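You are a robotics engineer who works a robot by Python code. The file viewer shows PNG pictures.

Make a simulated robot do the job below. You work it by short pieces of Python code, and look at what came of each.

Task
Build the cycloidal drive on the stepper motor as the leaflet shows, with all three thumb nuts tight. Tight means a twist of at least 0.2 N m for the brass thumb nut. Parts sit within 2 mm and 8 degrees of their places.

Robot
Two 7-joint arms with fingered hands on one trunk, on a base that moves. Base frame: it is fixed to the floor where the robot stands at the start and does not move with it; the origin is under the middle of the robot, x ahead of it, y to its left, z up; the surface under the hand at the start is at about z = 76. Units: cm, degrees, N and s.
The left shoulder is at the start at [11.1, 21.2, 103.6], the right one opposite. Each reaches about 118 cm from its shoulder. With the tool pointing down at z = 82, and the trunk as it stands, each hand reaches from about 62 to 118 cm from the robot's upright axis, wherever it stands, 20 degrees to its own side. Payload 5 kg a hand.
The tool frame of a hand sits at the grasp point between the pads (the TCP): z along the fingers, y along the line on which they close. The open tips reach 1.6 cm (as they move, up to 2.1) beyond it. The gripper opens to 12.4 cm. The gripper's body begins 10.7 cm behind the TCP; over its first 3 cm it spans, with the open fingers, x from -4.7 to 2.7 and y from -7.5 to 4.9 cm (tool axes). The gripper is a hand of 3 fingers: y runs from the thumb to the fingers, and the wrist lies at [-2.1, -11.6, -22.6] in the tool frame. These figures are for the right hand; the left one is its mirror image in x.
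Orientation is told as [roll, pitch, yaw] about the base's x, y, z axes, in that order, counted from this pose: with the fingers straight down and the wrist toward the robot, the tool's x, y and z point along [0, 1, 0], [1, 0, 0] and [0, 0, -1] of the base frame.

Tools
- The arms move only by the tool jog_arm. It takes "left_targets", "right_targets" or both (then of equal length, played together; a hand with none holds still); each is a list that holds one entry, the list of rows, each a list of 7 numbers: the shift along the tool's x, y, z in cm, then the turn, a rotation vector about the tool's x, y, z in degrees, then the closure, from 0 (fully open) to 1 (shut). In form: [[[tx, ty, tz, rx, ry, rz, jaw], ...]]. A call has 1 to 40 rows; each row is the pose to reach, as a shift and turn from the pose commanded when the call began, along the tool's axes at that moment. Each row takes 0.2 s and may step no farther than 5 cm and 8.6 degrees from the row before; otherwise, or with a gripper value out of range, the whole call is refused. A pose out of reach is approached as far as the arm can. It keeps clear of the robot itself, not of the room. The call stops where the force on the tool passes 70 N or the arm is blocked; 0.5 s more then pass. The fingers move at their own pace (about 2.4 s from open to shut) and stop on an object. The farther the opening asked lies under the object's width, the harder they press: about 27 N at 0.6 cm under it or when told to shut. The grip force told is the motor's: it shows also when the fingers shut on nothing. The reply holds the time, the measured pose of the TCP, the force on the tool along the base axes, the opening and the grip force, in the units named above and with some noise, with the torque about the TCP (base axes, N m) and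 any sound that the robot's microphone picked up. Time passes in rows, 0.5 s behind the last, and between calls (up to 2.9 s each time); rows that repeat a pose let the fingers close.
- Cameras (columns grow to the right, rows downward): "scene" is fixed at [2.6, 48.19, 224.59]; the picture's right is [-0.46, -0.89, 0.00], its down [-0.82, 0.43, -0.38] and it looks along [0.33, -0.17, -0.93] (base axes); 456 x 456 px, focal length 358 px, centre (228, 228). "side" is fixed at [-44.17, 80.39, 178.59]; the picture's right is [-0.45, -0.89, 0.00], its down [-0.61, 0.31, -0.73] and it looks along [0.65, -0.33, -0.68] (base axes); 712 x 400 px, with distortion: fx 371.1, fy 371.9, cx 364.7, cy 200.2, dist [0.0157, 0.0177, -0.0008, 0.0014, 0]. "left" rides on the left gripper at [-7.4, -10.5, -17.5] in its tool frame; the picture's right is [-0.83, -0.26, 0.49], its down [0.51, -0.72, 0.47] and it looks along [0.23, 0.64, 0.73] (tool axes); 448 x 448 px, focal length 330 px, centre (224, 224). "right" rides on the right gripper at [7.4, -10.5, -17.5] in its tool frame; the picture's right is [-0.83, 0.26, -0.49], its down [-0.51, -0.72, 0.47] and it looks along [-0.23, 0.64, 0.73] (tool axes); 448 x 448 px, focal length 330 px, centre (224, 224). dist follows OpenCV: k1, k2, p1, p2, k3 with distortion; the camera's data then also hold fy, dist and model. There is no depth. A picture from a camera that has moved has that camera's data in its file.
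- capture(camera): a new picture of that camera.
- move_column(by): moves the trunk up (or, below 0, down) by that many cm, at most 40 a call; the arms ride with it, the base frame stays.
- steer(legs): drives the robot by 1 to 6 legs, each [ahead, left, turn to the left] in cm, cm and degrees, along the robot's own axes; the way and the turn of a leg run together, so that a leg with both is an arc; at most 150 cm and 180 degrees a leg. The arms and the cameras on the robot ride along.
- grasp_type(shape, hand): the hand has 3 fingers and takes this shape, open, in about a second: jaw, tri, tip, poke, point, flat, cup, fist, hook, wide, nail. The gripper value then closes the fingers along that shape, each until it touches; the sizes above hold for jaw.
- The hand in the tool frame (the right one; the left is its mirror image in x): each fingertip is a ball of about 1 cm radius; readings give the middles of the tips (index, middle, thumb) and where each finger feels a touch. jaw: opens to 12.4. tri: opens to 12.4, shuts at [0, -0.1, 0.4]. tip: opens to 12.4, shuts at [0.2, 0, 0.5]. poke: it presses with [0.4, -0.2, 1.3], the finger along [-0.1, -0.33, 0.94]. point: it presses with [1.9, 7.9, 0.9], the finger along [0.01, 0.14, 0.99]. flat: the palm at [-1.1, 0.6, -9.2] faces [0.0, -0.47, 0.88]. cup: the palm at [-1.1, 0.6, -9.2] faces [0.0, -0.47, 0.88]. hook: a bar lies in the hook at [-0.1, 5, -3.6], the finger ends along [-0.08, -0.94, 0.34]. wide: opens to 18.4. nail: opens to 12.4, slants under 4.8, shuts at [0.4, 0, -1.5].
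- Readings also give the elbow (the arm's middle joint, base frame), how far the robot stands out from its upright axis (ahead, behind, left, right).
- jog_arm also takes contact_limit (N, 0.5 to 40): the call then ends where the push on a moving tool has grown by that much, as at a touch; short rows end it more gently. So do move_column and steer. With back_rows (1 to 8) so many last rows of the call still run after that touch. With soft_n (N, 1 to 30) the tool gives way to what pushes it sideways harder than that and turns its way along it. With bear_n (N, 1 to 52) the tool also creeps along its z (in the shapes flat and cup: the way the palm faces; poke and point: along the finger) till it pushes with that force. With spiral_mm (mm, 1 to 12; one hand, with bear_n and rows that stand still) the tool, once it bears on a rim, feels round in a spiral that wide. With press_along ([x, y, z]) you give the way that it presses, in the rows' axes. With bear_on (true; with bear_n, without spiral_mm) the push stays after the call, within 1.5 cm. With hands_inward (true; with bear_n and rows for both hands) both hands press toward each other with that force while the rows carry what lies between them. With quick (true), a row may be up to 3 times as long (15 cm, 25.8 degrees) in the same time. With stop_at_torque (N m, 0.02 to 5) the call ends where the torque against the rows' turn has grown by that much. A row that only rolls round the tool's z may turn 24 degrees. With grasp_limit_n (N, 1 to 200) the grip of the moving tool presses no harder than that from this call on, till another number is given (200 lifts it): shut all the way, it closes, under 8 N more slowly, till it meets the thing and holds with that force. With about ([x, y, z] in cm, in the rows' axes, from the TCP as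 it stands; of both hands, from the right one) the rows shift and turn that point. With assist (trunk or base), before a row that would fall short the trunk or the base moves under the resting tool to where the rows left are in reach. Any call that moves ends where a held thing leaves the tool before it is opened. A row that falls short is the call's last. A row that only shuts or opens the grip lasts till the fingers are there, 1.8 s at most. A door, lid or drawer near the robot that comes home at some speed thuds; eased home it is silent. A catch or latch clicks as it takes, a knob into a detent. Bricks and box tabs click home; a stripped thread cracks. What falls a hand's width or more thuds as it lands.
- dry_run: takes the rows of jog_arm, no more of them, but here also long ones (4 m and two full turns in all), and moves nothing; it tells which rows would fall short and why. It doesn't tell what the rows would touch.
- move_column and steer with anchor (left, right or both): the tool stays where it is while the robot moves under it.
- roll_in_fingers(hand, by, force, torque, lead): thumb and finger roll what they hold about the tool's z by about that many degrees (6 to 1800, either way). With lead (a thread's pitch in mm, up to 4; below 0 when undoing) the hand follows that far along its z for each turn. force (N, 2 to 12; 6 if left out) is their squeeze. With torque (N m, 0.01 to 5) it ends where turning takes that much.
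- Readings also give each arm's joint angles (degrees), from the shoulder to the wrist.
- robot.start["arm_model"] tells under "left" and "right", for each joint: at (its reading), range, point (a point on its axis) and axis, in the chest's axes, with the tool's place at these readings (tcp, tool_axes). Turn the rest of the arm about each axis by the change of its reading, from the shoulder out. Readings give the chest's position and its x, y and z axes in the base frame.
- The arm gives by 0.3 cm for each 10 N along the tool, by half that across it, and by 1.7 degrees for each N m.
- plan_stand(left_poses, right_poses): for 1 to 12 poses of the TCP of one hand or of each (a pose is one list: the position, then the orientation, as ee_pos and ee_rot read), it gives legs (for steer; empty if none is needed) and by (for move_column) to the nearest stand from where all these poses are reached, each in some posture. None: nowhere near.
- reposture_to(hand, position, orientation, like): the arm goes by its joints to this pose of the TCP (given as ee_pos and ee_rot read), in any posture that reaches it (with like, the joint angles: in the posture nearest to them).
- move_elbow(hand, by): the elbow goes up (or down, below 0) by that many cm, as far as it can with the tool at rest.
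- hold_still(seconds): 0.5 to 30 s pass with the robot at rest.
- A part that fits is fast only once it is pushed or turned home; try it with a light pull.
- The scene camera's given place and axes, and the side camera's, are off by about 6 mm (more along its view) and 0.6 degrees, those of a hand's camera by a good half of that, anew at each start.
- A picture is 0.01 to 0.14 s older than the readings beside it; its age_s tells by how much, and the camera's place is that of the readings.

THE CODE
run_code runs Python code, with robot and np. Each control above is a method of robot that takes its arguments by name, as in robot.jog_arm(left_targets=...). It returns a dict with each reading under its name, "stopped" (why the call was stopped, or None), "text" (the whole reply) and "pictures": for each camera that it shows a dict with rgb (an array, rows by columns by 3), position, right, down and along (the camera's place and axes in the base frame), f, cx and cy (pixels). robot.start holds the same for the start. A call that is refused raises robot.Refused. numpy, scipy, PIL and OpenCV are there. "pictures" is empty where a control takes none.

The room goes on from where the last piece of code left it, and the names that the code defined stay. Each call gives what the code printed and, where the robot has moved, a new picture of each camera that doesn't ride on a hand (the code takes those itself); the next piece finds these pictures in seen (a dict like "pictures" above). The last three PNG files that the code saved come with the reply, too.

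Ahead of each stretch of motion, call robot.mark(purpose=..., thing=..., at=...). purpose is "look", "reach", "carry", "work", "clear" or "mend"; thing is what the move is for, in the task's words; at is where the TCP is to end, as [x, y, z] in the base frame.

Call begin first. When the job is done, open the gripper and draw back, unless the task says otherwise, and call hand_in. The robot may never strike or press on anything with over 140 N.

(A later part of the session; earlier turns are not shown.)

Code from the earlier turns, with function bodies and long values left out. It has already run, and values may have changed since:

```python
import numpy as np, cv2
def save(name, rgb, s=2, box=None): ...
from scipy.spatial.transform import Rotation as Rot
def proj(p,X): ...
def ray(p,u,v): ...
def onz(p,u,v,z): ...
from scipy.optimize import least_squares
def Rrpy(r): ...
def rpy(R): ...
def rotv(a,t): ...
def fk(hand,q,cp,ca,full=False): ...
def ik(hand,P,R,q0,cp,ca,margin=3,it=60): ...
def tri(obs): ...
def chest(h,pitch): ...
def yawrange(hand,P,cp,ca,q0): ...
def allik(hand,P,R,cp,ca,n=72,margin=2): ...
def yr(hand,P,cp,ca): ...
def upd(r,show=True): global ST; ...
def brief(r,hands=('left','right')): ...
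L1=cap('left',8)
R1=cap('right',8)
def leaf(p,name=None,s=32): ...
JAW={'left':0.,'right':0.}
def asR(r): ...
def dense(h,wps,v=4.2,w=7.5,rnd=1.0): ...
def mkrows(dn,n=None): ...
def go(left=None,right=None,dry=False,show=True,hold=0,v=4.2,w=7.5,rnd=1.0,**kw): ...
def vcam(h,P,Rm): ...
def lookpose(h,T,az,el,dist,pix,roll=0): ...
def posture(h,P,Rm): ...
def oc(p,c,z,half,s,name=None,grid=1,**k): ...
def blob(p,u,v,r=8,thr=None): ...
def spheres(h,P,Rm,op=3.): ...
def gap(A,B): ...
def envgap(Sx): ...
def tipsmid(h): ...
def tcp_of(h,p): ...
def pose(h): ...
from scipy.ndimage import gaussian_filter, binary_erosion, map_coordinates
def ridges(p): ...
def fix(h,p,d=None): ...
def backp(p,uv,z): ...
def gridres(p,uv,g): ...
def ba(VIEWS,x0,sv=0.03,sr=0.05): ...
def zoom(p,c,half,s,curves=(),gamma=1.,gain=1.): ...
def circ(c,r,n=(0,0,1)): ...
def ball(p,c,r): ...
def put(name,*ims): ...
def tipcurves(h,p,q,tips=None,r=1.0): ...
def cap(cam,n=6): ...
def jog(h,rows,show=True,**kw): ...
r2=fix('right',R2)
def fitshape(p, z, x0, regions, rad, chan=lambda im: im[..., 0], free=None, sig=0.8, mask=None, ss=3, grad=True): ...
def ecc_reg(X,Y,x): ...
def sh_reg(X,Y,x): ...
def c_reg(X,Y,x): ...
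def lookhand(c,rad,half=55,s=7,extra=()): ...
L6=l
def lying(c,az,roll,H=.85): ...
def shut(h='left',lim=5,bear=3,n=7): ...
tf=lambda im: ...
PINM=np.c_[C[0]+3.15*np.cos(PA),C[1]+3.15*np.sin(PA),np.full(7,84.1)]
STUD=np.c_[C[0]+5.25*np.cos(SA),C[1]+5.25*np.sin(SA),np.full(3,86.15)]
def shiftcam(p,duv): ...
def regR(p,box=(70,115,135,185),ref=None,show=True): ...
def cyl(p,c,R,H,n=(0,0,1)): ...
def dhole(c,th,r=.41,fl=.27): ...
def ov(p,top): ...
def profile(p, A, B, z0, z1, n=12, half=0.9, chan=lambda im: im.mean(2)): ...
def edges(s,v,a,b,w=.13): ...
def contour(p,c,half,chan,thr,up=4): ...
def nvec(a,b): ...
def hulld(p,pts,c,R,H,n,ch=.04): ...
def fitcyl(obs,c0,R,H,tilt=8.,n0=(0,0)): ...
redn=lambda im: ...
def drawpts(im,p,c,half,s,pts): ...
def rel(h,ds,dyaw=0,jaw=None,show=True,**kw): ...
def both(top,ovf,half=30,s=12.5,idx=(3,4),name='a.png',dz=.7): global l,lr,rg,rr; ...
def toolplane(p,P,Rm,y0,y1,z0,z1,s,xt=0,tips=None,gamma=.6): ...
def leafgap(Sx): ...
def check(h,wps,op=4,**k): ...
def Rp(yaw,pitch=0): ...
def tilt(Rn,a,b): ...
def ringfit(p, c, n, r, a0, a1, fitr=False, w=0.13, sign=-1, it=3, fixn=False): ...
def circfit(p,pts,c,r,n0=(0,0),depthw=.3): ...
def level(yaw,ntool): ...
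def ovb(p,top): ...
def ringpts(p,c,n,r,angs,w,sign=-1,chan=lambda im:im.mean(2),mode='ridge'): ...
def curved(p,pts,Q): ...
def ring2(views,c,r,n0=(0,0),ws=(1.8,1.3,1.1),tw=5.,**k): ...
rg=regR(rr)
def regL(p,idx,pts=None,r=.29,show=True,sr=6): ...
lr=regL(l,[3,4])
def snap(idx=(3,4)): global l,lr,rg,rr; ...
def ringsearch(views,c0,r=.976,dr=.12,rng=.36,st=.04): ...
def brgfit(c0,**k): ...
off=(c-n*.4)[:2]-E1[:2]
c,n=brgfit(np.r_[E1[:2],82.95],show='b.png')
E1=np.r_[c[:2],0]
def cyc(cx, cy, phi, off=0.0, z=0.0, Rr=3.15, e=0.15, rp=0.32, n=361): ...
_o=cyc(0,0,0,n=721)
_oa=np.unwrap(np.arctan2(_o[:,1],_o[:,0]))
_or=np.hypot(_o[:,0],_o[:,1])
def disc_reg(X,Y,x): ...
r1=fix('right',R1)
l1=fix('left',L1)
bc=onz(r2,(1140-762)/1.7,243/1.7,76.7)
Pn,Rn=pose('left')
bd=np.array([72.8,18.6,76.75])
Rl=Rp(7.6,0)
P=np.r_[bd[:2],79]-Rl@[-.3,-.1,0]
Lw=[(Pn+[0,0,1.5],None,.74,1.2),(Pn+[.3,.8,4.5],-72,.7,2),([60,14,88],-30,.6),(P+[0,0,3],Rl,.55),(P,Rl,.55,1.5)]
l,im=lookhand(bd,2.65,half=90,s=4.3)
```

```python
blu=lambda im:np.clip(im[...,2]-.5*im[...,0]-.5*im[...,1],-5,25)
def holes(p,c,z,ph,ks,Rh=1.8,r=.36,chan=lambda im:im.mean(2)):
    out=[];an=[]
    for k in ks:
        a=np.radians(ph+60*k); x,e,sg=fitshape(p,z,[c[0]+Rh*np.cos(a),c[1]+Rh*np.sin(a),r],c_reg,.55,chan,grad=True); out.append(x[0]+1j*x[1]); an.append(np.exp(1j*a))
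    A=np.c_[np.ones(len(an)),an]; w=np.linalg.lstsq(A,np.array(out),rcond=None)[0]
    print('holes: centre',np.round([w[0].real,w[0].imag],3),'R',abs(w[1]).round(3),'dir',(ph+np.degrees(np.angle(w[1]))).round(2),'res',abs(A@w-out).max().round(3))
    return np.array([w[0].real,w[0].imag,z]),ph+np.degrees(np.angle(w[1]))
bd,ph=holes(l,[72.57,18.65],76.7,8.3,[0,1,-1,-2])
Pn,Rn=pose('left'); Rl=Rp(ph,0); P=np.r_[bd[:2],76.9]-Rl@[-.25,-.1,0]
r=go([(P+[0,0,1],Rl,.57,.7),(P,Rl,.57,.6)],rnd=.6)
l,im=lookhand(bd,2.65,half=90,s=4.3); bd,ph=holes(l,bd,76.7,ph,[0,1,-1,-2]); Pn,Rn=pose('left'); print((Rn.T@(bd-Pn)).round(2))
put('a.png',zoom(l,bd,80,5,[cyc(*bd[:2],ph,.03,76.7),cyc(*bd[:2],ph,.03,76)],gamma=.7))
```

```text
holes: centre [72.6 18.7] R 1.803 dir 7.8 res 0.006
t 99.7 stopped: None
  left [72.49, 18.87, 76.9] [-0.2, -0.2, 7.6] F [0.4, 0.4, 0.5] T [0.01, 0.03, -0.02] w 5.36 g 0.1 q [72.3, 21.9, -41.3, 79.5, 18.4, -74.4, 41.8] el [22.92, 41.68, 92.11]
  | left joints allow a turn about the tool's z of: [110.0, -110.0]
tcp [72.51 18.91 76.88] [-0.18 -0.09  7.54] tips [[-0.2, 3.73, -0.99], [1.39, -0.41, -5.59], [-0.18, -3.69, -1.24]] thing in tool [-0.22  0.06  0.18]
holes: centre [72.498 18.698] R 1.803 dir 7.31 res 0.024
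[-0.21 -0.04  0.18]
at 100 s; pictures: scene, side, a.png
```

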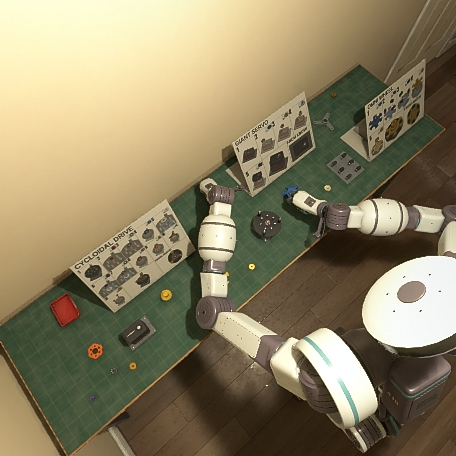

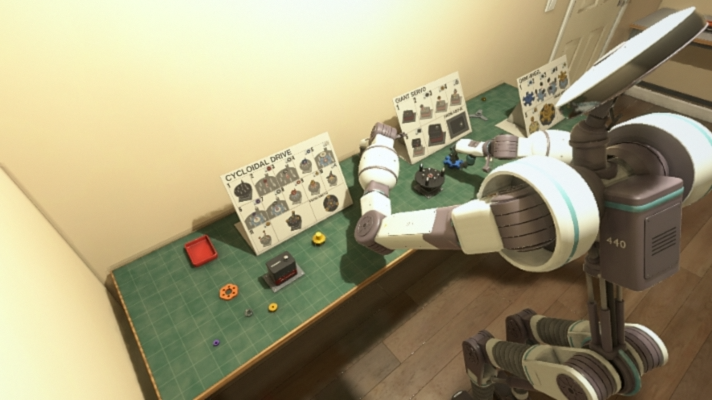

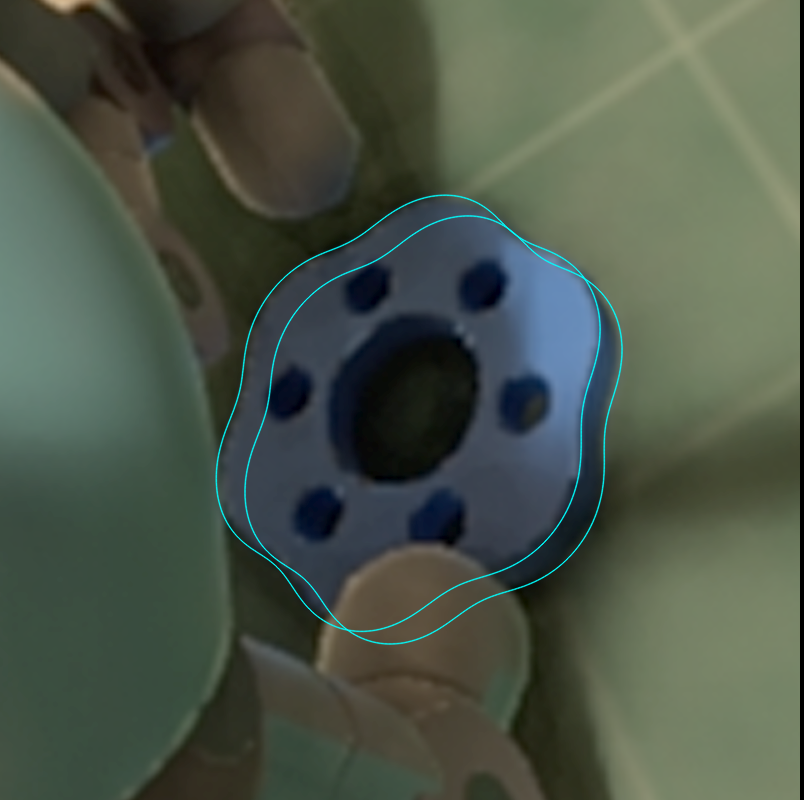

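```python
r=jog('left',[[0,-.08,z,0,0,0,.57] for z in(.25,.5,.7,.85,1.0)],contact_limit=1.5); print(r['left_fingertips'])
l,im=lookhand(bd,2.65,half=90,s=4.3); bd,ph=holes(l,bd,76.7,ph,[0,1,-1,-2]); Pn,Rn=pose('left'); print((Rn.T@(bd-Pn)).round(2))
put('a.png',zoom(l,bd,80,5,[cyc(*bd[:2],ph,.07,76.7)],gamma=.7))
```

```text
t 101.3 stopped: stopped in row 5 (left hand): the force on the tool changed by as much as was asked; the commanded pose now lies on the row's line, as far along as the tool got
  left [72.53, 18.83, 76.06] [-0.2, -0.2, 7.6] F [0.2, -0.5, 0.8] T [0.04, 0.0, 0.0] w 5.34 g 0.1 q [71.9, 21.7, -41.3, 79.1, 18.1, -73.7, 41.9] el [22.84, 41.63, 92.05]
  | left joints allow a turn about the tool's z of: [110.0, -110.0]
  | stopped in row 5 (left hand): the force on the tool changed by as much as was asked; the commanded pose now lies on the row's line, as far along as the tool got
[[-0.2, 3.73, -0.99], [1.39, -0.41, -5.59], [-0.18, -3.69, -1.24]]
tcp [72.37 18.76 76.16] [-0.23 -0.23  7.7 ] tips [[-0.2, 3.73, -0.99], [1.39, -0.41, -5.59], [-0.18, -3.69, -1.24]] thing in tool [-0.08  0.12 -0.54]
holes: centre [72.503 18.614] R 1.803 dir 7.5 res 0.008
[-0.16  0.11 -0.54]
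at 101 s; pictures: scene, side, a.png
```

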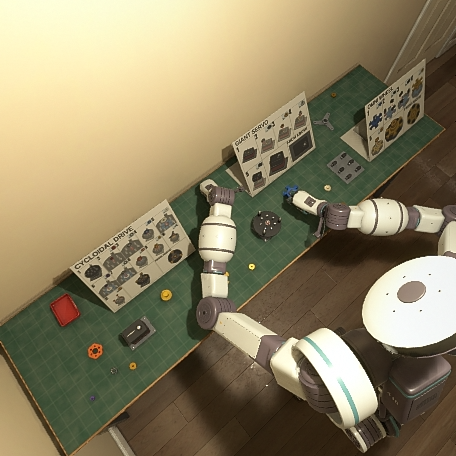

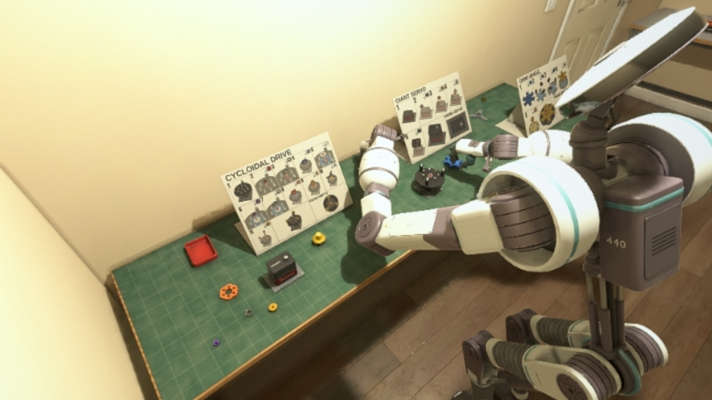

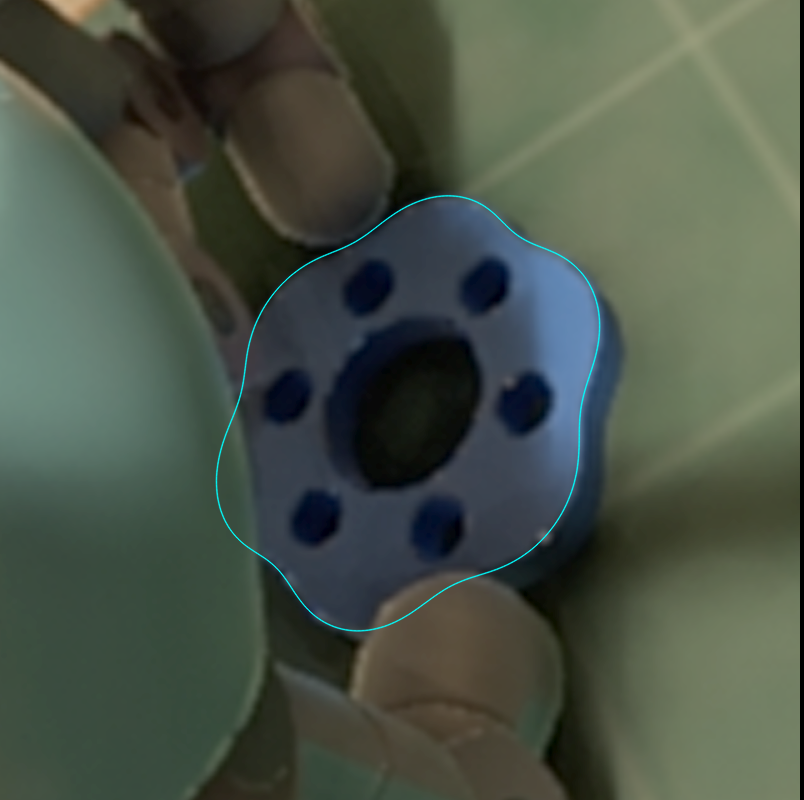

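```python
r=jog('left',[[0,.04,.12,-1.3,0,0,.57]]+[[0,.04,.16,-1.3,0,0,1]]*6,grasp_limit_n=6); print(r['left_fingertips'])
if r['left_gripper_force']<4: r=shut(lim=6,bear=0,n=3); print(r['left_fingertips'])
l=cap('left'); bd,ph=holes(l,bd,76.7,ph,[0,1,-1,-2]); Pn,Rn=pose('left'); print(Pn.round(2),(Rn.T@(bd-Pn)).round(2))
put('a.png',zoom(l,bd,80,5,[cyc(*bd[:2],ph,.07,76.7)],gamma=.7))
```

```text
t 103.5 stopped: None
  left [72.51, 18.86, 76.0] [-0.1, -1.5, 7.6] F [-0.4, 0.4, 0.8] T [-0.03, 0.01, -0.01] w 4.6 g 6.2 q [71.4, 22.0, -41.5, 79.8, 16.9, -73.0, 42.5] el [22.67, 41.7, 91.54]
  | left_mean force: [0.1, -0.08, 0.26]
  | left_touch: [[0.31, 2.55, -0.53], -, [0.05, -2.72, -0.52]]
  | right_mean force: [0.05, -0.03, -0.07]
  | left joints allow a turn about the tool's z of: [120.0, -110.0]
[[-0.25, 3.17, -1.51], [1.29, -0.37, -7.12], [-0.28, -3.49, -1.49]]
holes: centre [72.448 18.731] R 1.8 dir 8.98 res 0.018
[72.51 18.92 75.97] [-0.18 -0.07 -0.73]
at 104 s; pictures: scene, side, a.png
```

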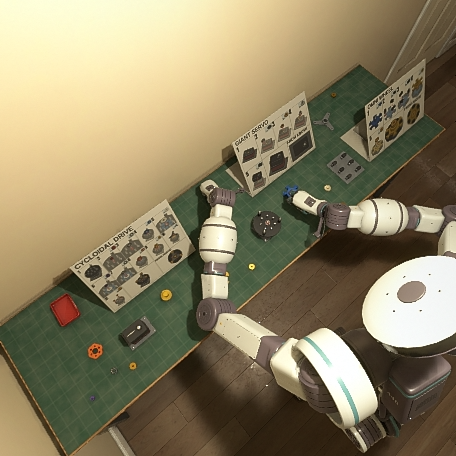

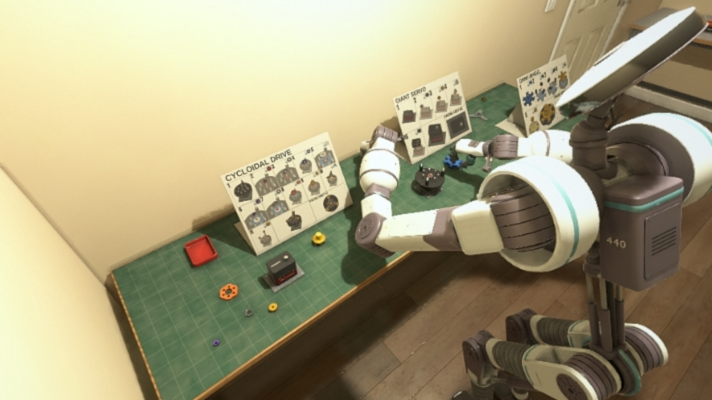

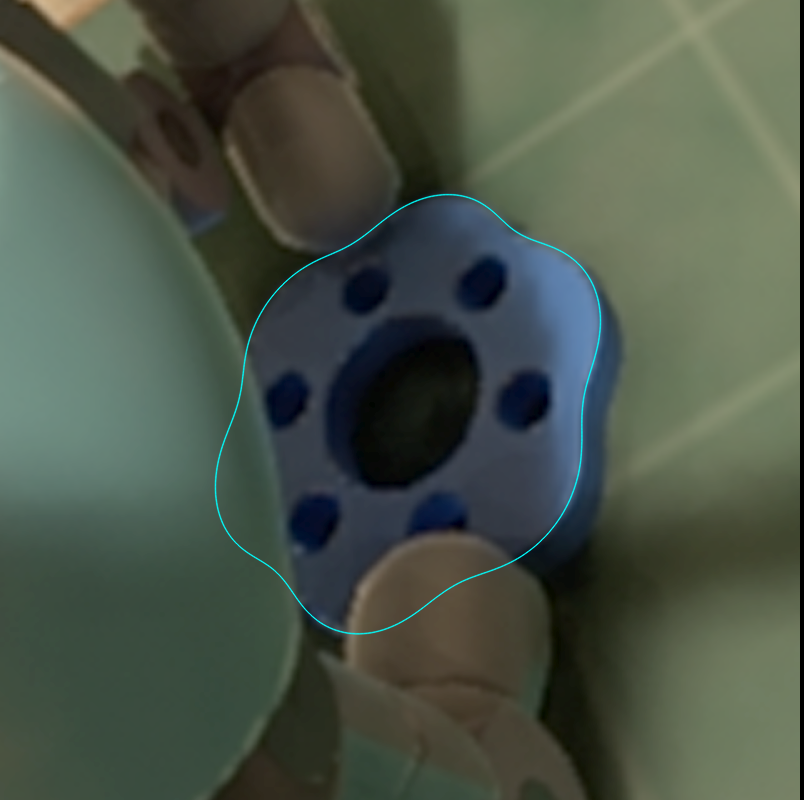

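```python
robot.mark(purpose='carry',thing='blue cycloid disc',at=[48.3,4,84.6])
r=jog('left',[[0,0,-z,0,0,0,1] for z in(.15,.45,.9,1.5)]); print(r['left_fingertips'])
l=cap('left'); Pn,Rn=tcp_of('left',l)
def holepts(c,n,ph,Rh=1.802):
    a=np.radians(ph+60*np.arange(6)); e=np.c_[np.cos(a),np.sin(a),0*a]; ax=np.cross([0,0,1],n); s=np.linalg.norm(ax)
    return np.array(c)+Rh*e@(rotv(ax/s,np.arcsin(s)).T if s>1e-9 else np.eye(3))
def tiltpts(Q,c,n):
    ax=np.cross([0,0,1],n); s=np.linalg.norm(ax); return np.array(c)+(Q-c)@(rotv(ax/s,np.arcsin(s)).T if s>1e-9 else np.eye(3))
def holeobs(p,c,n,ph,ks,chan=lambda im:im.mean(2)):
    H=holepts(c,n,ph); out=[]
    for k in ks:
        x,e,sg=fitshape(p,H[k][2],[*H[k][:2],.36],c_reg,.56,chan); out.append(proj(p,[x[0],x[1],H[k][2]]))
    return np.array(out)
def discfit(views,c,ph,n0=(0,0),zw=0.,it=2):
    x=np.r_[c,n0,ph]
    for i in range(it):
        obs=[(p,ks,holeobs(p,x[:3],nvec(*x[3:5]),x[5],ks)) for p,ks in views]
        f=lambda x:np.r_[np.concatenate([(proj(p,holepts(x[:3],nvec(*x[3:5]),x[5])[ks])-o).ravel() for p,ks,o in obs]),(x[2]-c[2])*zw,(x[3:5]-n0)/20]
        s_=least_squares(f,x,loss='soft_l1',f_scale=.3); x=s_.x
    print('disc',x.round(3),'res',np.abs(s_.fun).max().round(2)); return x[:3],nvec(*x[3:5]),x[5]
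def discov(c,n,ph,h=.7):
    return [tiltpts(cyc(*c[:2],ph,.06,c[2]),c,n),tiltpts(cyc(*c[:2],ph,.06,c[2]-h),c,n),circ(c,1.17,n)]+[circ(q,.36,n) for q in holepts(c,n,ph)]
c,n,ph=discfit([(l,[0,1,2,4,5])],Pn+Rn@[-.18,-.07,-.72],ph,zw=5); cd,nd,phd=Rn.T@(c-Pn),Rn.T@n,ph-rpy(Rn)[2]; print(cd.round(2),nd.round(3),phd)
put('a.png',zoom(l,c,80,5,discov(c,n,ph),gamma=.7))
```

```text
t 104.6 stopped: None
  left [72.4, 18.85, 77.61] [-0.1, -1.5, 7.6] F [0.0, 0.3, 0.4] T [-0.01, -0.03, 0.01] w 4.6 g 6.2 q [71.9, 22.1, -41.1, 80.9, 17.3, -74.4, 42.3] el [22.75, 41.74, 91.94]
  | left_touch: [[0.25, 2.57, -0.58], -, [0.1, -2.65, -0.55]]
  | left joints allow a turn about the tool's z of: [120.0, -110.0]
[[-0.25, 3.17, -1.51], [1.26, -0.3, -7.13], [-0.28, -3.49, -1.49]]
disc [72.263 18.619 78.227  0.     0.     8.58 ] res 0.34
[-0.19 -0.1  -0.75] [-0.     0.025 -1.   ] 0.9008073492432995
at 105 s; pictures: scene, side, a.png
```

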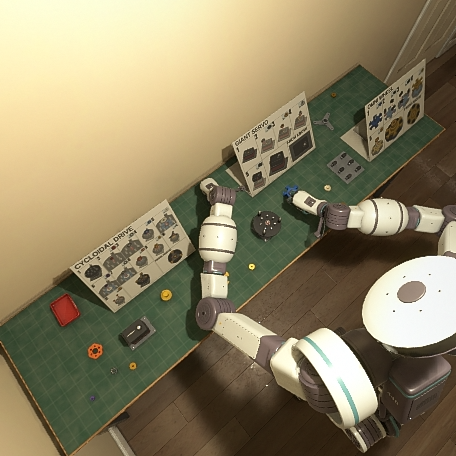

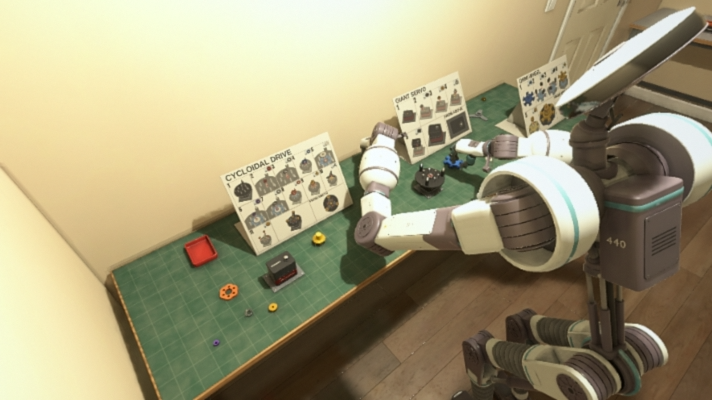

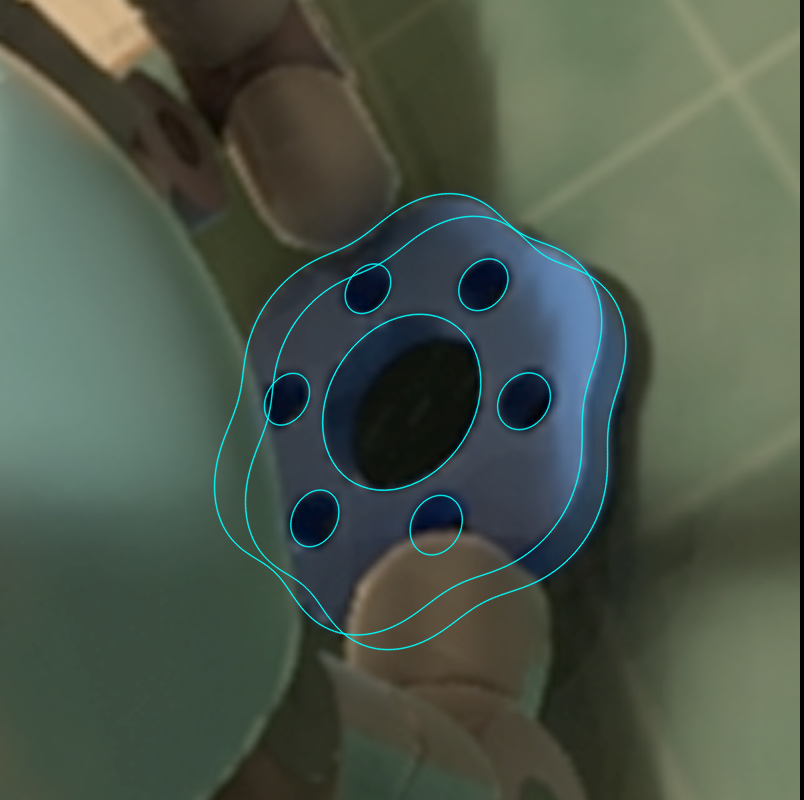

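```python
def rot2(n):
    ax=np.cross([0,0,1.],n); s=np.linalg.norm(ax); return rotv(ax/s,np.arcsin(s)) if s>1e-15 else np.eye(3)
def holepts(c,n,ph,Rh=1.802):
    a=np.radians(ph+60*np.arange(6)); return np.array(c)+Rh*np.c_[np.cos(a),np.sin(a),0*a]@rot2(n).T
def tiltpts(Q,c,n): return np.array(c)+(Q-c)@rot2(n).T
c,n,ph=discfit([(l,[0,1,2,4,5])],c,ph,zw=5); cd,nd,phd=Rn.T@(c-Pn),Rn.T@n,ph-rpy(Rn)[2]; print(cd.round(2),nd.round(3),phd)
TH=-77.26
Rl=level(TH-phd,nd); P=np.r_[E1[:2],85.3]-Rl@cd
Lw=[([71.5,18,83],Rp(4,-1.5),None,1.8),([60,12,88.3],-35),(P+[1,1,3.4],Rl),(P+[0,0,2],Rl,None,1.5),(P,Rl,None,1.2)]
check('left',Lw,5)
r=go(Lw,v=3,w=5.5)
l=cap('left',8); rr=cap('right',8); rg=regR(rr); Pn,Rn=tcp_of('left',l); c=Pn+Rn@cd; n=Rn@nd; ph=rpy(Rn)[2]+phd; print(c,ph)
MG=(255,0,255)
put('a.png',*[zoom(p,c-[0,0,.7],95,4,discov(c,n,ph)+[(circ(T,.32),MG) for T in PINM]+[(circ(T,.25),MG) for T in STUD],gamma=.7) for p in(l,rg)])
```

```text
disc [ 7.2257e+01  1.8611e+01  7.8235e+01  5.2000e-02 -8.2300e-01  8.8790e+00] res 0.23
[-0.19 -0.1  -0.76] [-0.015  0.024 -1.   ] 1.2002557889284873
rows 20 leaflet gap 6.8 other hand 4.5
t 109.7 stopped: None
  left [48.31, 3.97, 84.5] [-1.0, -1.6, -78.5] F [0.7, -0.8, 0.9] T [-0.03, 0.01, -0.01] w 4.62 g 6.2 q [70.5, 30.0, -46.0, 104.7, 70.2, -76.5, -25.3] el [20.0, 47.6, 92.77]
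  | left_touch: [[0.24, 2.46, -0.62], -, [0.3, -2.7, -0.51]]
  | left joints allow a turn about the tool's z of: [160.0, -100.0]
right shift [ 0.52 -0.54] 0.78
[48.14130789  4.13426966 85.33733801] -77.33373633977583
at 110 s; pictures: scene, side, a.png
```

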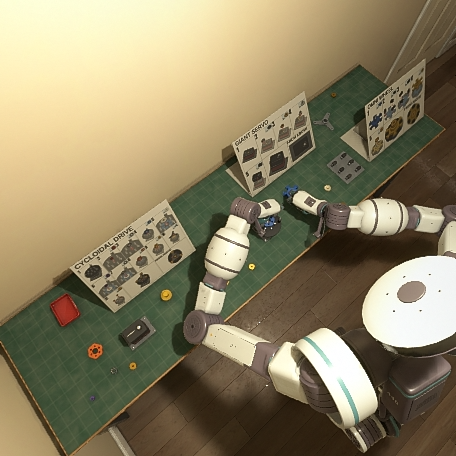

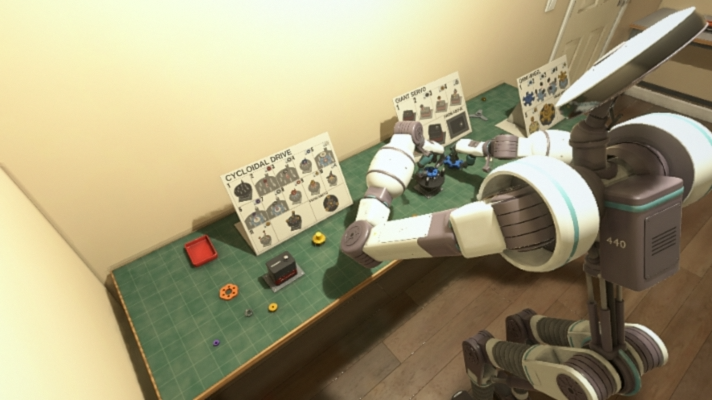

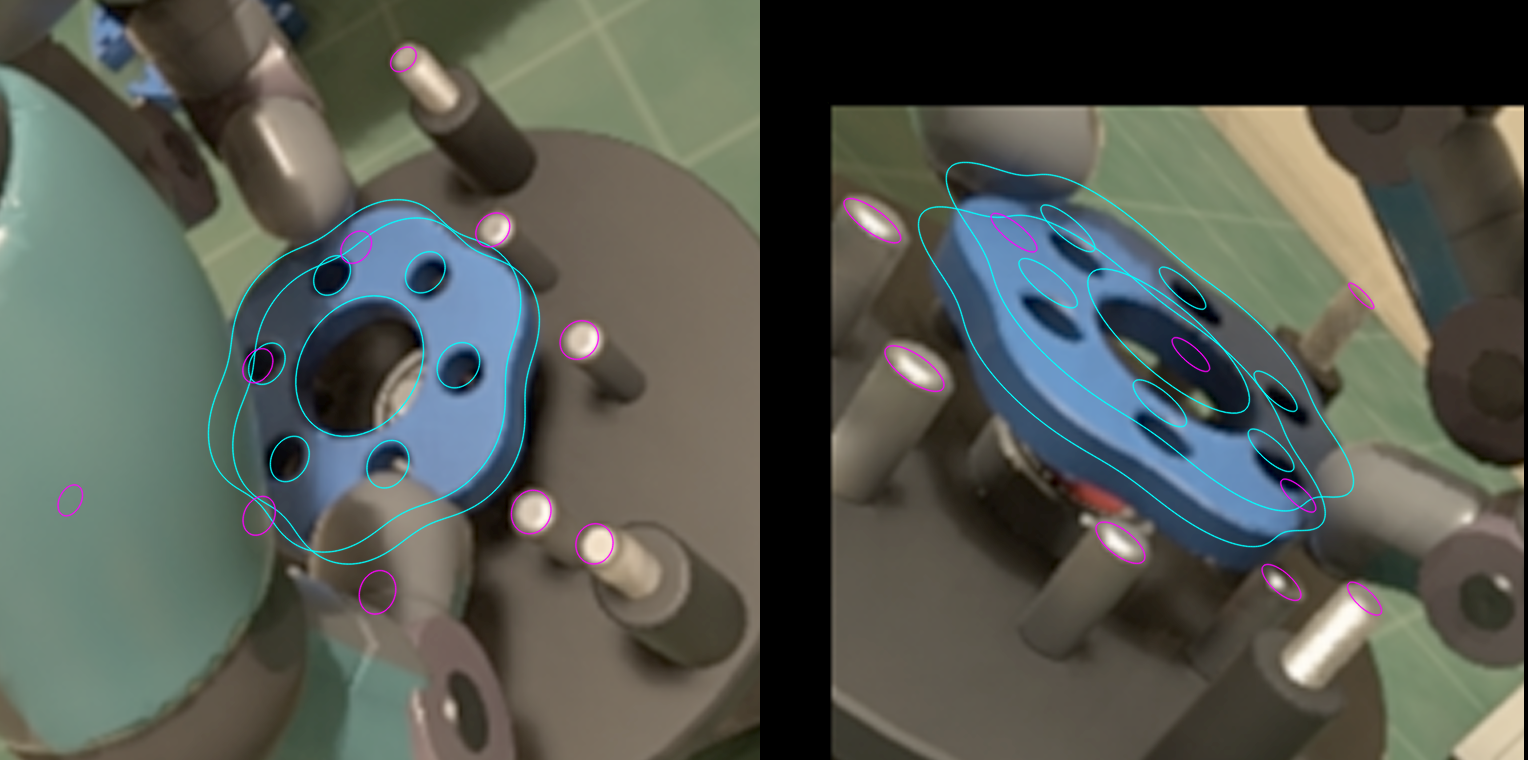

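```python
lr=regL(l,[2,3,4])
o_=proj(rg,c-[0,0,.7])-95
man=(np.array([(1278,462),(1290,405),(1195,305),(1075,250),(1052,317),(1163,435)])-[764,0])/4+o_
print((proj(rg,holepts(c,n,ph))-man).round(1))
ol=holeobs(lr,c,n,ph,[0,1,2,4,5])
f=lambda x:np.r_[(proj(lr,holepts(x[:3],nvec(*x[3:5]),x[5])[[0,1,2,4,5]])-ol).ravel(),.3*(proj(rg,holepts(x[:3],nvec(*x[3:5]),x[5]))-man).ravel()]
x=least_squares(f,np.r_[c,0,0,ph]).x; print(x.round(2))
c,n,ph=discfit([(lr,[0,1,2,4,5]),(rg,[3,4,5])],x[:3],x[5],x[3:5])
print('offset',(c-n*.7-np.r_[E1[:2],84.1]).round(3),ph-TH,'in tool',(Rn.T@(c-Pn)).round(2))
put('a.png',*[zoom(p,c-[0,0,.3],80,4.7,discov(c,n,ph)+[(circ(T,.32),MG) for T in PINM],gamma=.7) for p in(lr,rg)])
```

```text
left shifts [[1.29, 0.24], [1.33, -0.1], [1.17, -0.14]]
[[-1.6 -2.9]
 [-3.5 -3.4]
 [-3.  -4.2]
 [-1.7 -5.4]
 [-0.8 -8.4]
 [-0.7 -7.9]]
[ 48.35   4.03  85.11  -4.52   0.18 -77.91]
disc [ 48.365   4.018  85.107  -5.929  -0.225 -77.437] res 0.33
offset [ 0.349 -0.039  0.31 ] -0.17665083773667334 in tool [ 0.01  0.05 -0.53]
at 110 s; pictures: a.png
```

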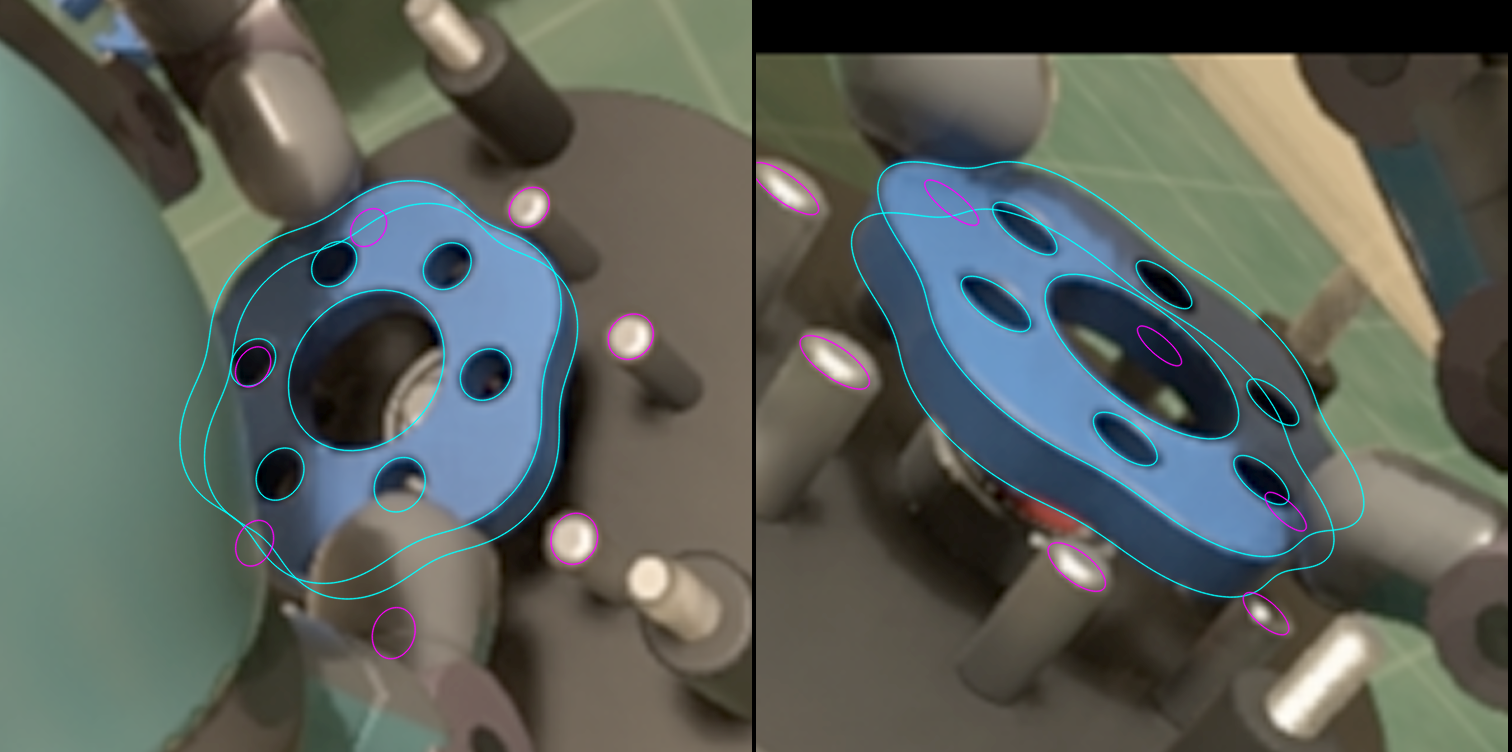

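```python
def correct(h,c,n,tgt,dyaw=0,steps=3,k=1.,**kw):
    # move so that the held point c (normal n) goes to tgt, upright
    Pn,Rn=pose(h); Rc=rotv([0,0,1],np.radians(dyaw))@rot2(n).T; rv=Rot.from_matrix(Rc).as_rotvec()*k; rows=[]
    for s in np.linspace(0,1,steps+1)[1:]:
        Rs=Rot.from_rotvec(rv*s).as_matrix(); Ps=c+(np.array(tgt)-c)*s+Rs@(Pn-c)
        rows.append(np.r_[Rn.T@(Ps-Pn),np.degrees(Rn.T@rv*s),JAW[h]])
    return jog(h,rows,**kw)
def discsnap(c0,ph0,E,zb,idx=(3,4),rk=(3,4,5),lk=(0,1,2,4,5)):
    global l,rr,lr,rg
    l=cap('left',8); rr=cap('right',8); lr=regL(l,idx); rg=regR(rr)
    # coarse search on the dark holes
    g=np.arange(-.4,.41,.05); G=np.stack(np.meshgrid(g,g,g,indexing='ij'),-1).reshape(-1,3); tot=0; H=holepts(c0,[0,0,1.],ph0)
    for p,ks in((lr,lk),(rg,rk)):
        I=np.log(gaussian_filter(p['rgb'].astype(float).mean(2),1.2)+20); duv=proj(p,c0+G)-proj(p,c0)
        for sgn,rad in((-1,.15),(1,.55)):
            uv=proj(p,np.vstack([circ(H[k],rad)[:-1:6] for k in ks]))[None]+duv[:,None]-.5; tot=tot+sgn*map_coordinates(I,[uv[...,1],uv[...,0]],order=1).mean(1)
    c,n,ph=discfit([(lr,list(lk)),(rg,list(rk))],c0+G[np.argmax(tot)],ph0,it=3)
    print('offset of bottom',(c-n*.7-np.r_[E[:2],zb]).round(3),'turn',round(ph-ph0,2))
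    put('a.png',*[zoom(p,c-[0,0,.3],80,4.7,discov(c,n,ph)+[(circ(T,.32),MG) for T in PINM],gamma=.7) for p in(lr,rg)])
    return c,n,ph
tg=np.r_[E1[:2],85.0]
r=correct('left',c,n,tg+[.04,0,0],dyaw=TH-ph)
c,n,ph=discsnap(tg,TH,E1,84.1)
```

```text
t 110.6 stopped: None
  left [48.13, 4.13, 84.32] [-6.7, -0.5, -78.4] F [0.5, -1.6, -0.4] T [0.01, 0.01, 0.01] w 4.62 g 6.1 q [71.4, 28.9, -45.8, 101.6, 74.2, -79.4, -24.5] el [20.86, 47.01, 92.95]
  | left_touch: [[0.29, 2.5, -0.6], -, [0.29, -2.76, -0.53]]
  | left joints allow a turn about the tool's z of: [160.0, -100.0]
left shifts [[2.1, 0.2], [1.71, 0.99]]
right shift [ 0.84 -0.97] 0.69
disc [ 48.1     4.079  84.985   2.068  -1.003 -78.053] res 0.99
offset of bottom [-0.014  0.032  0.185] turn -0.79
at 111 s; pictures: scene, side, a.png
```

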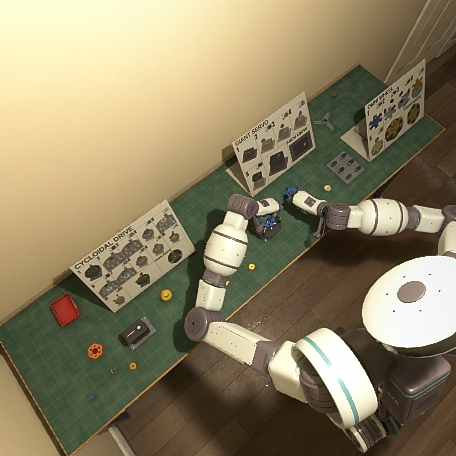

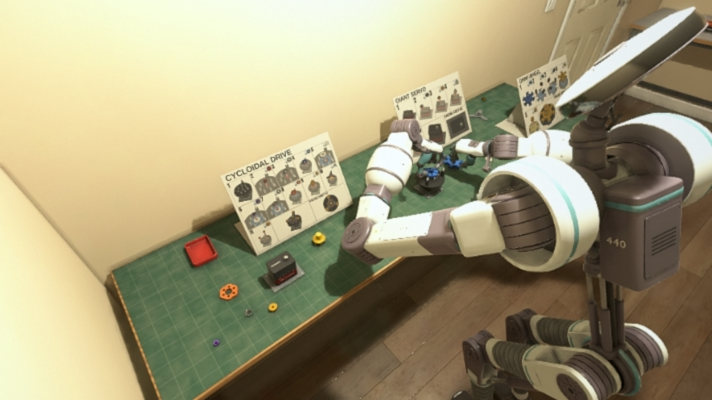

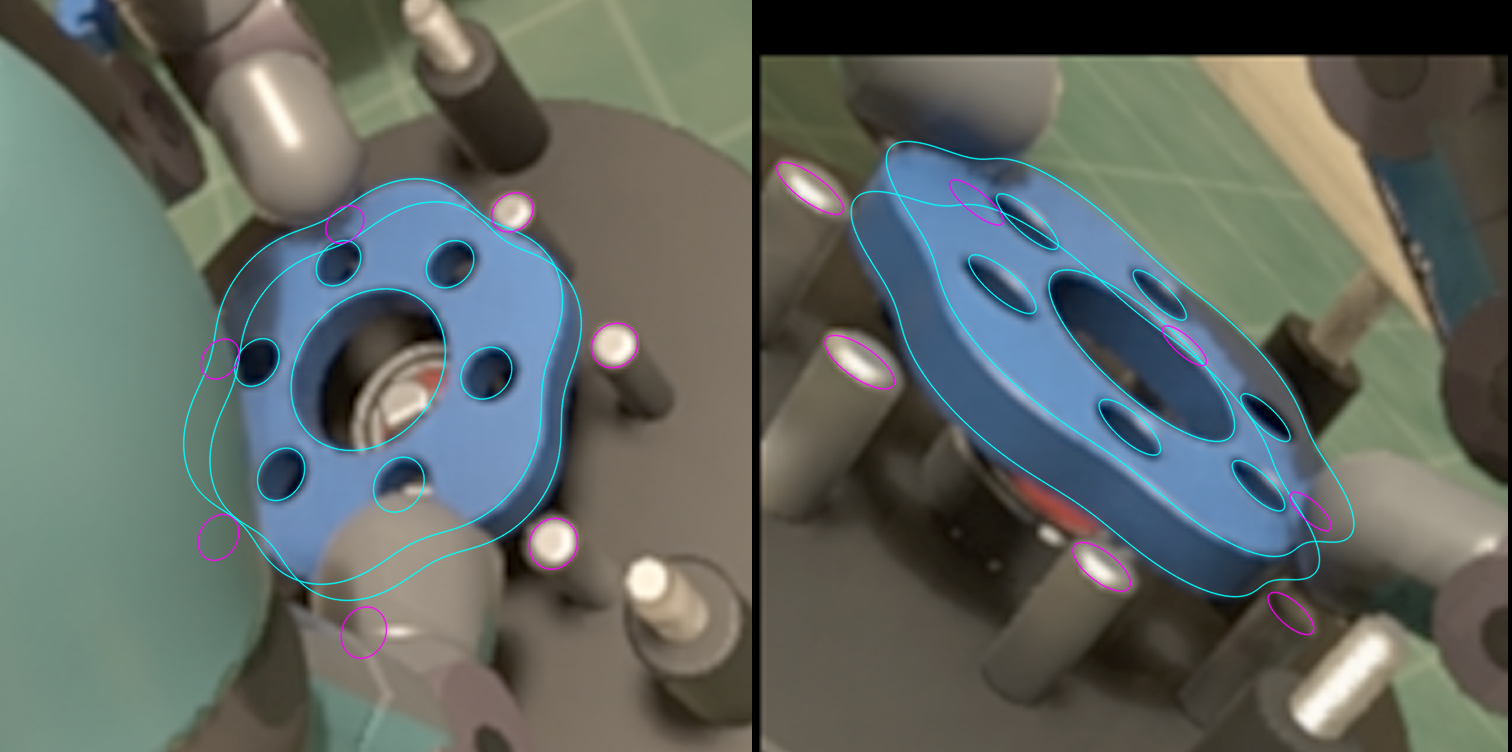

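```python
r=rel('left',[[-.02,-.01,-z] for z in(.12,.24,.36,.48,.6,.7)],dyaw=.4,contact_limit=2.)
c,n,ph=discsnap(np.r_[E1[:2],84.4],TH,E1,84.1)
```

```text
t 112.1 stopped: None
  left [48.01, 4.04, 83.69] [-6.8, -0.5, -78.0] F [0.2, -0.5, 1.9] T [-0.04, -0.01, 0.01] w 4.59 g 6.2 q [71.0, 29.0, -45.9, 101.5, 73.7, -78.9, -24.4] el [20.67, 46.77, 93.09]
  | left_touch: [[0.16, 2.45, -0.55], -, [0.23, -2.72, -0.42]]
  | left joints allow a turn about the tool's z of: [160.0, -100.0]
left shifts [[2.39, -2.0], [2.24, -1.87]]
right shift [ 0.69 -0.73] 0.65
disc [ 48.14    4.082  84.443   1.323  -0.669 -77.248] res 1.01
offset of bottom [ 0.036  0.031 -0.356] turn 0.01
at 112 s; pictures: scene, side, a.png
```

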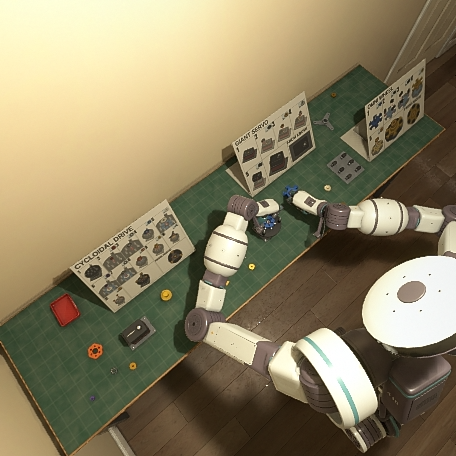

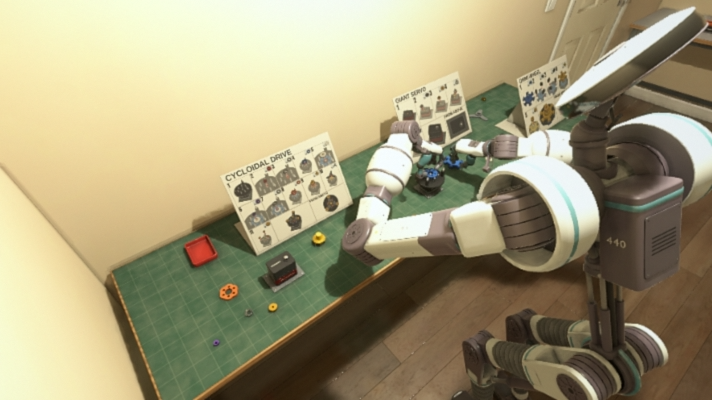

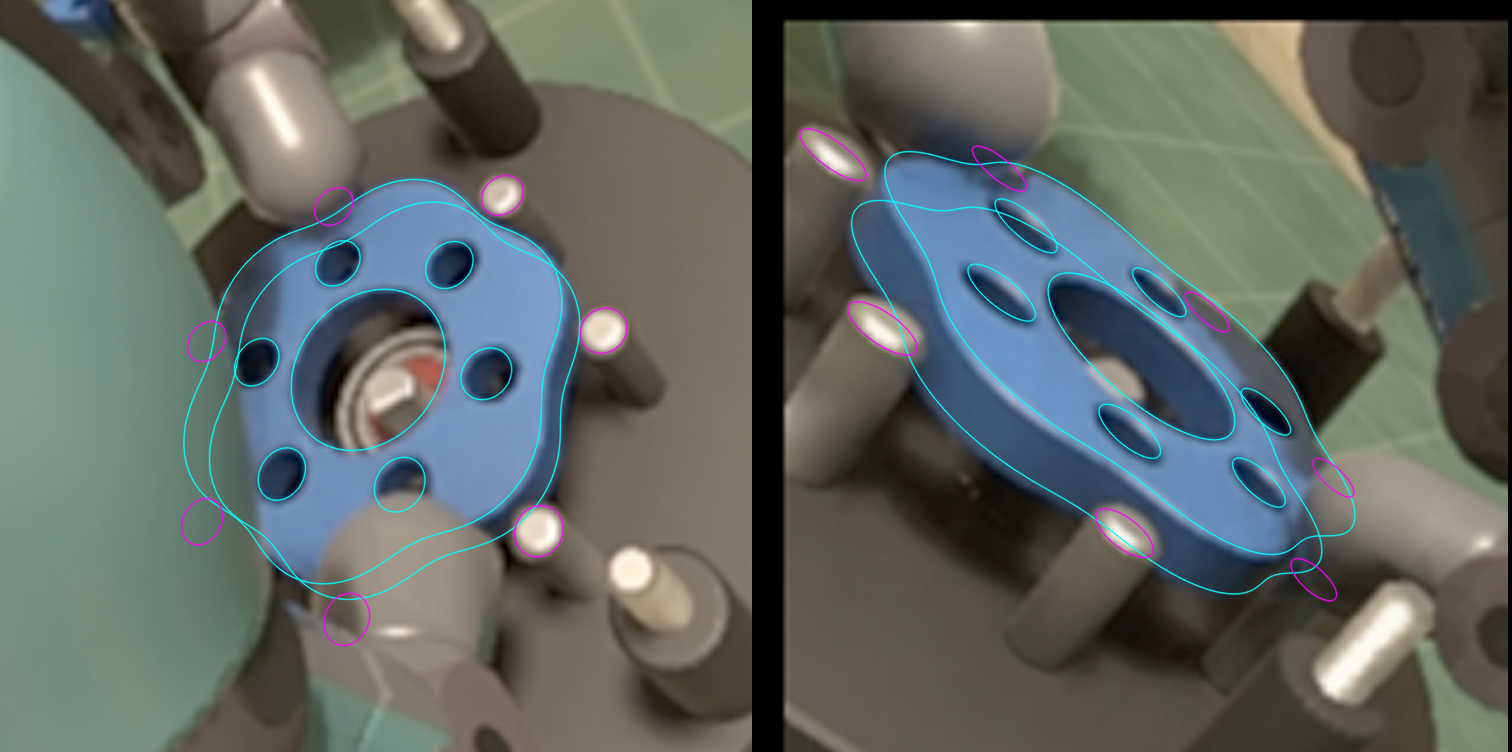

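```python
robot.mark(purpose='clear',thing='blue cycloid disc',at=[48.1,4,84.2])
r=rel('left',[[0,0,0],[0,0,.05],[0,0,.2],[0,0,.35]],jaw=.57)
c,n,ph=discsnap(np.r_[E1[:2],83.0],TH,E1,82.25,rk=(1,2,3))
```

```text
t 114.4 stopped: None
  left [47.91, 4.05, 84.09] [-6.8, -0.5, -78.0] F [0.0, -0.2, -0.4] T [0.01, -0.02, 0.0] w 5.34 g 0.1 q [71.1, 29.0, -45.8, 101.7, 73.7, -79.1, -24.1] el [20.67, 46.77, 93.09]
  | left joints allow a turn about the tool's z of: [160.0, -100.0]
left shifts [[0.15, -0.09], [0.43, 0.15]]
right shift [ 0.5  -0.53] 0.69
disc [ 48.05    4.097  82.974  -1.906   0.306 -76.467] res 0.8
offset of bottom [-0.015  0.034  0.025] turn 0.79
at 114 s; pictures: scene, side, a.png
```

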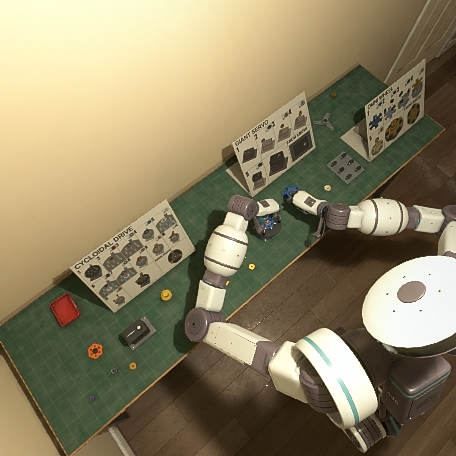

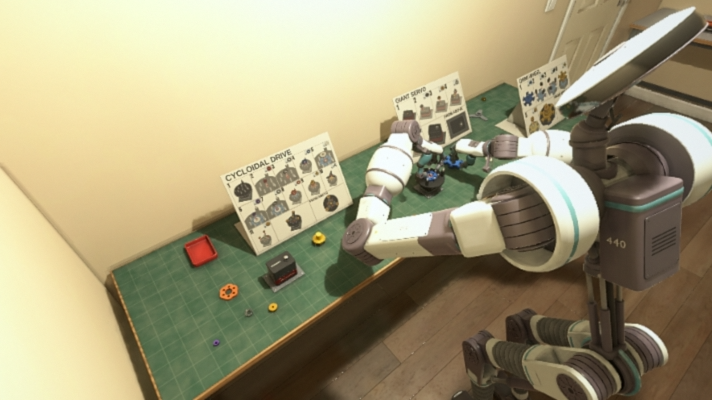

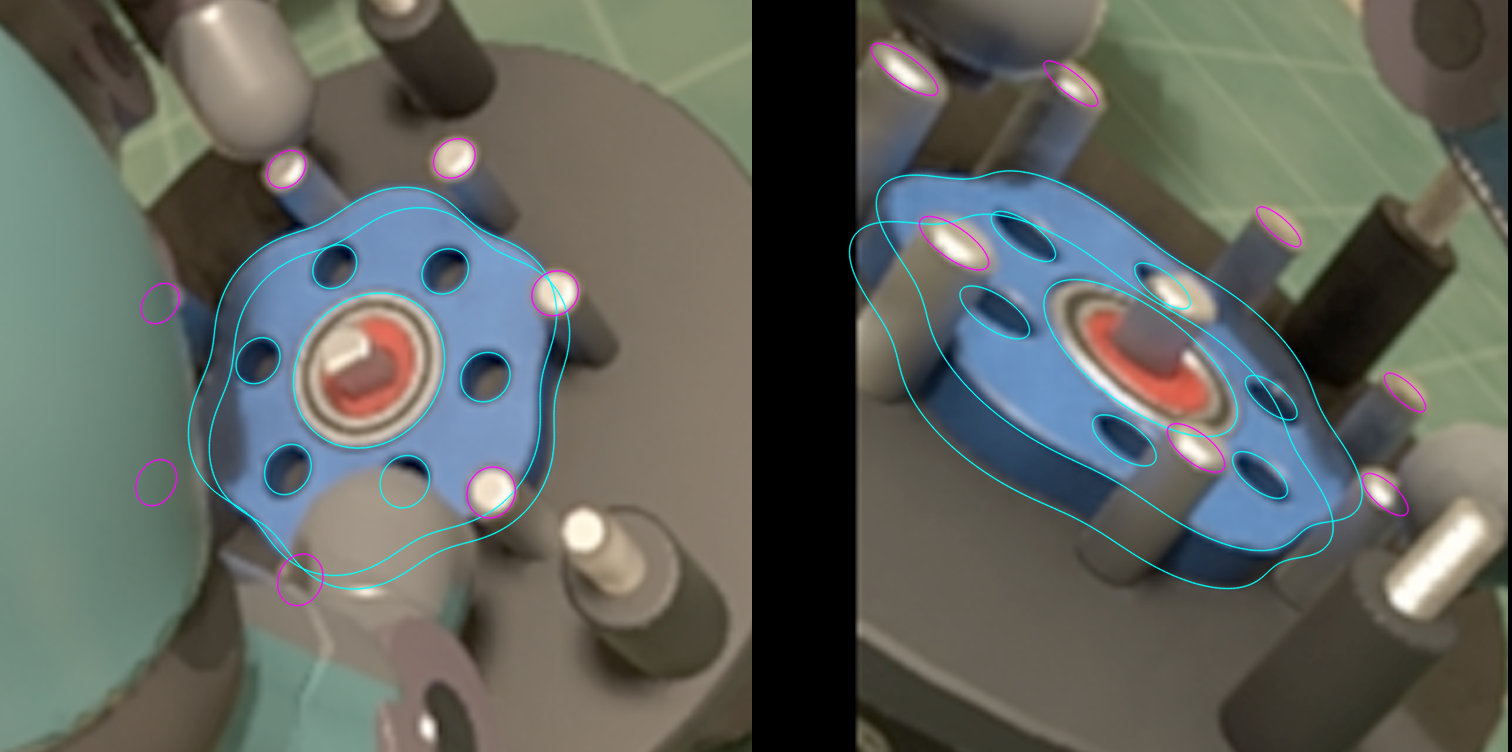

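```python
BLUE=(c,ph)
wc=tri([(r2,(875-762)/1.7,174.5/1.7),(L6,687/1.8,106/1.8)]); print(wc)
for p in(r2,L6):
    x,e,sg=fitshape(p,wc[2],[*onz(p,*proj(p,wc),wc[2])[:2],1.4],c_reg,1.75,lambda im:np.clip(im.mean(2),130,255),mask=lambda X,Y_,im:np.hypot(X-wc[0],Y_-wc[1])>.8); print(x.round(2),e)
put('a.png',zoom(r2,wc,28,13),zoom(L6,wc,32,11.4))
```

```text
[52.49847981 22.76845354 77.12507234]
[52.55 22.75  1.57] 4.3
[52.52 22.79  1.57] 6.0
at 114 s; pictures: a.png
```

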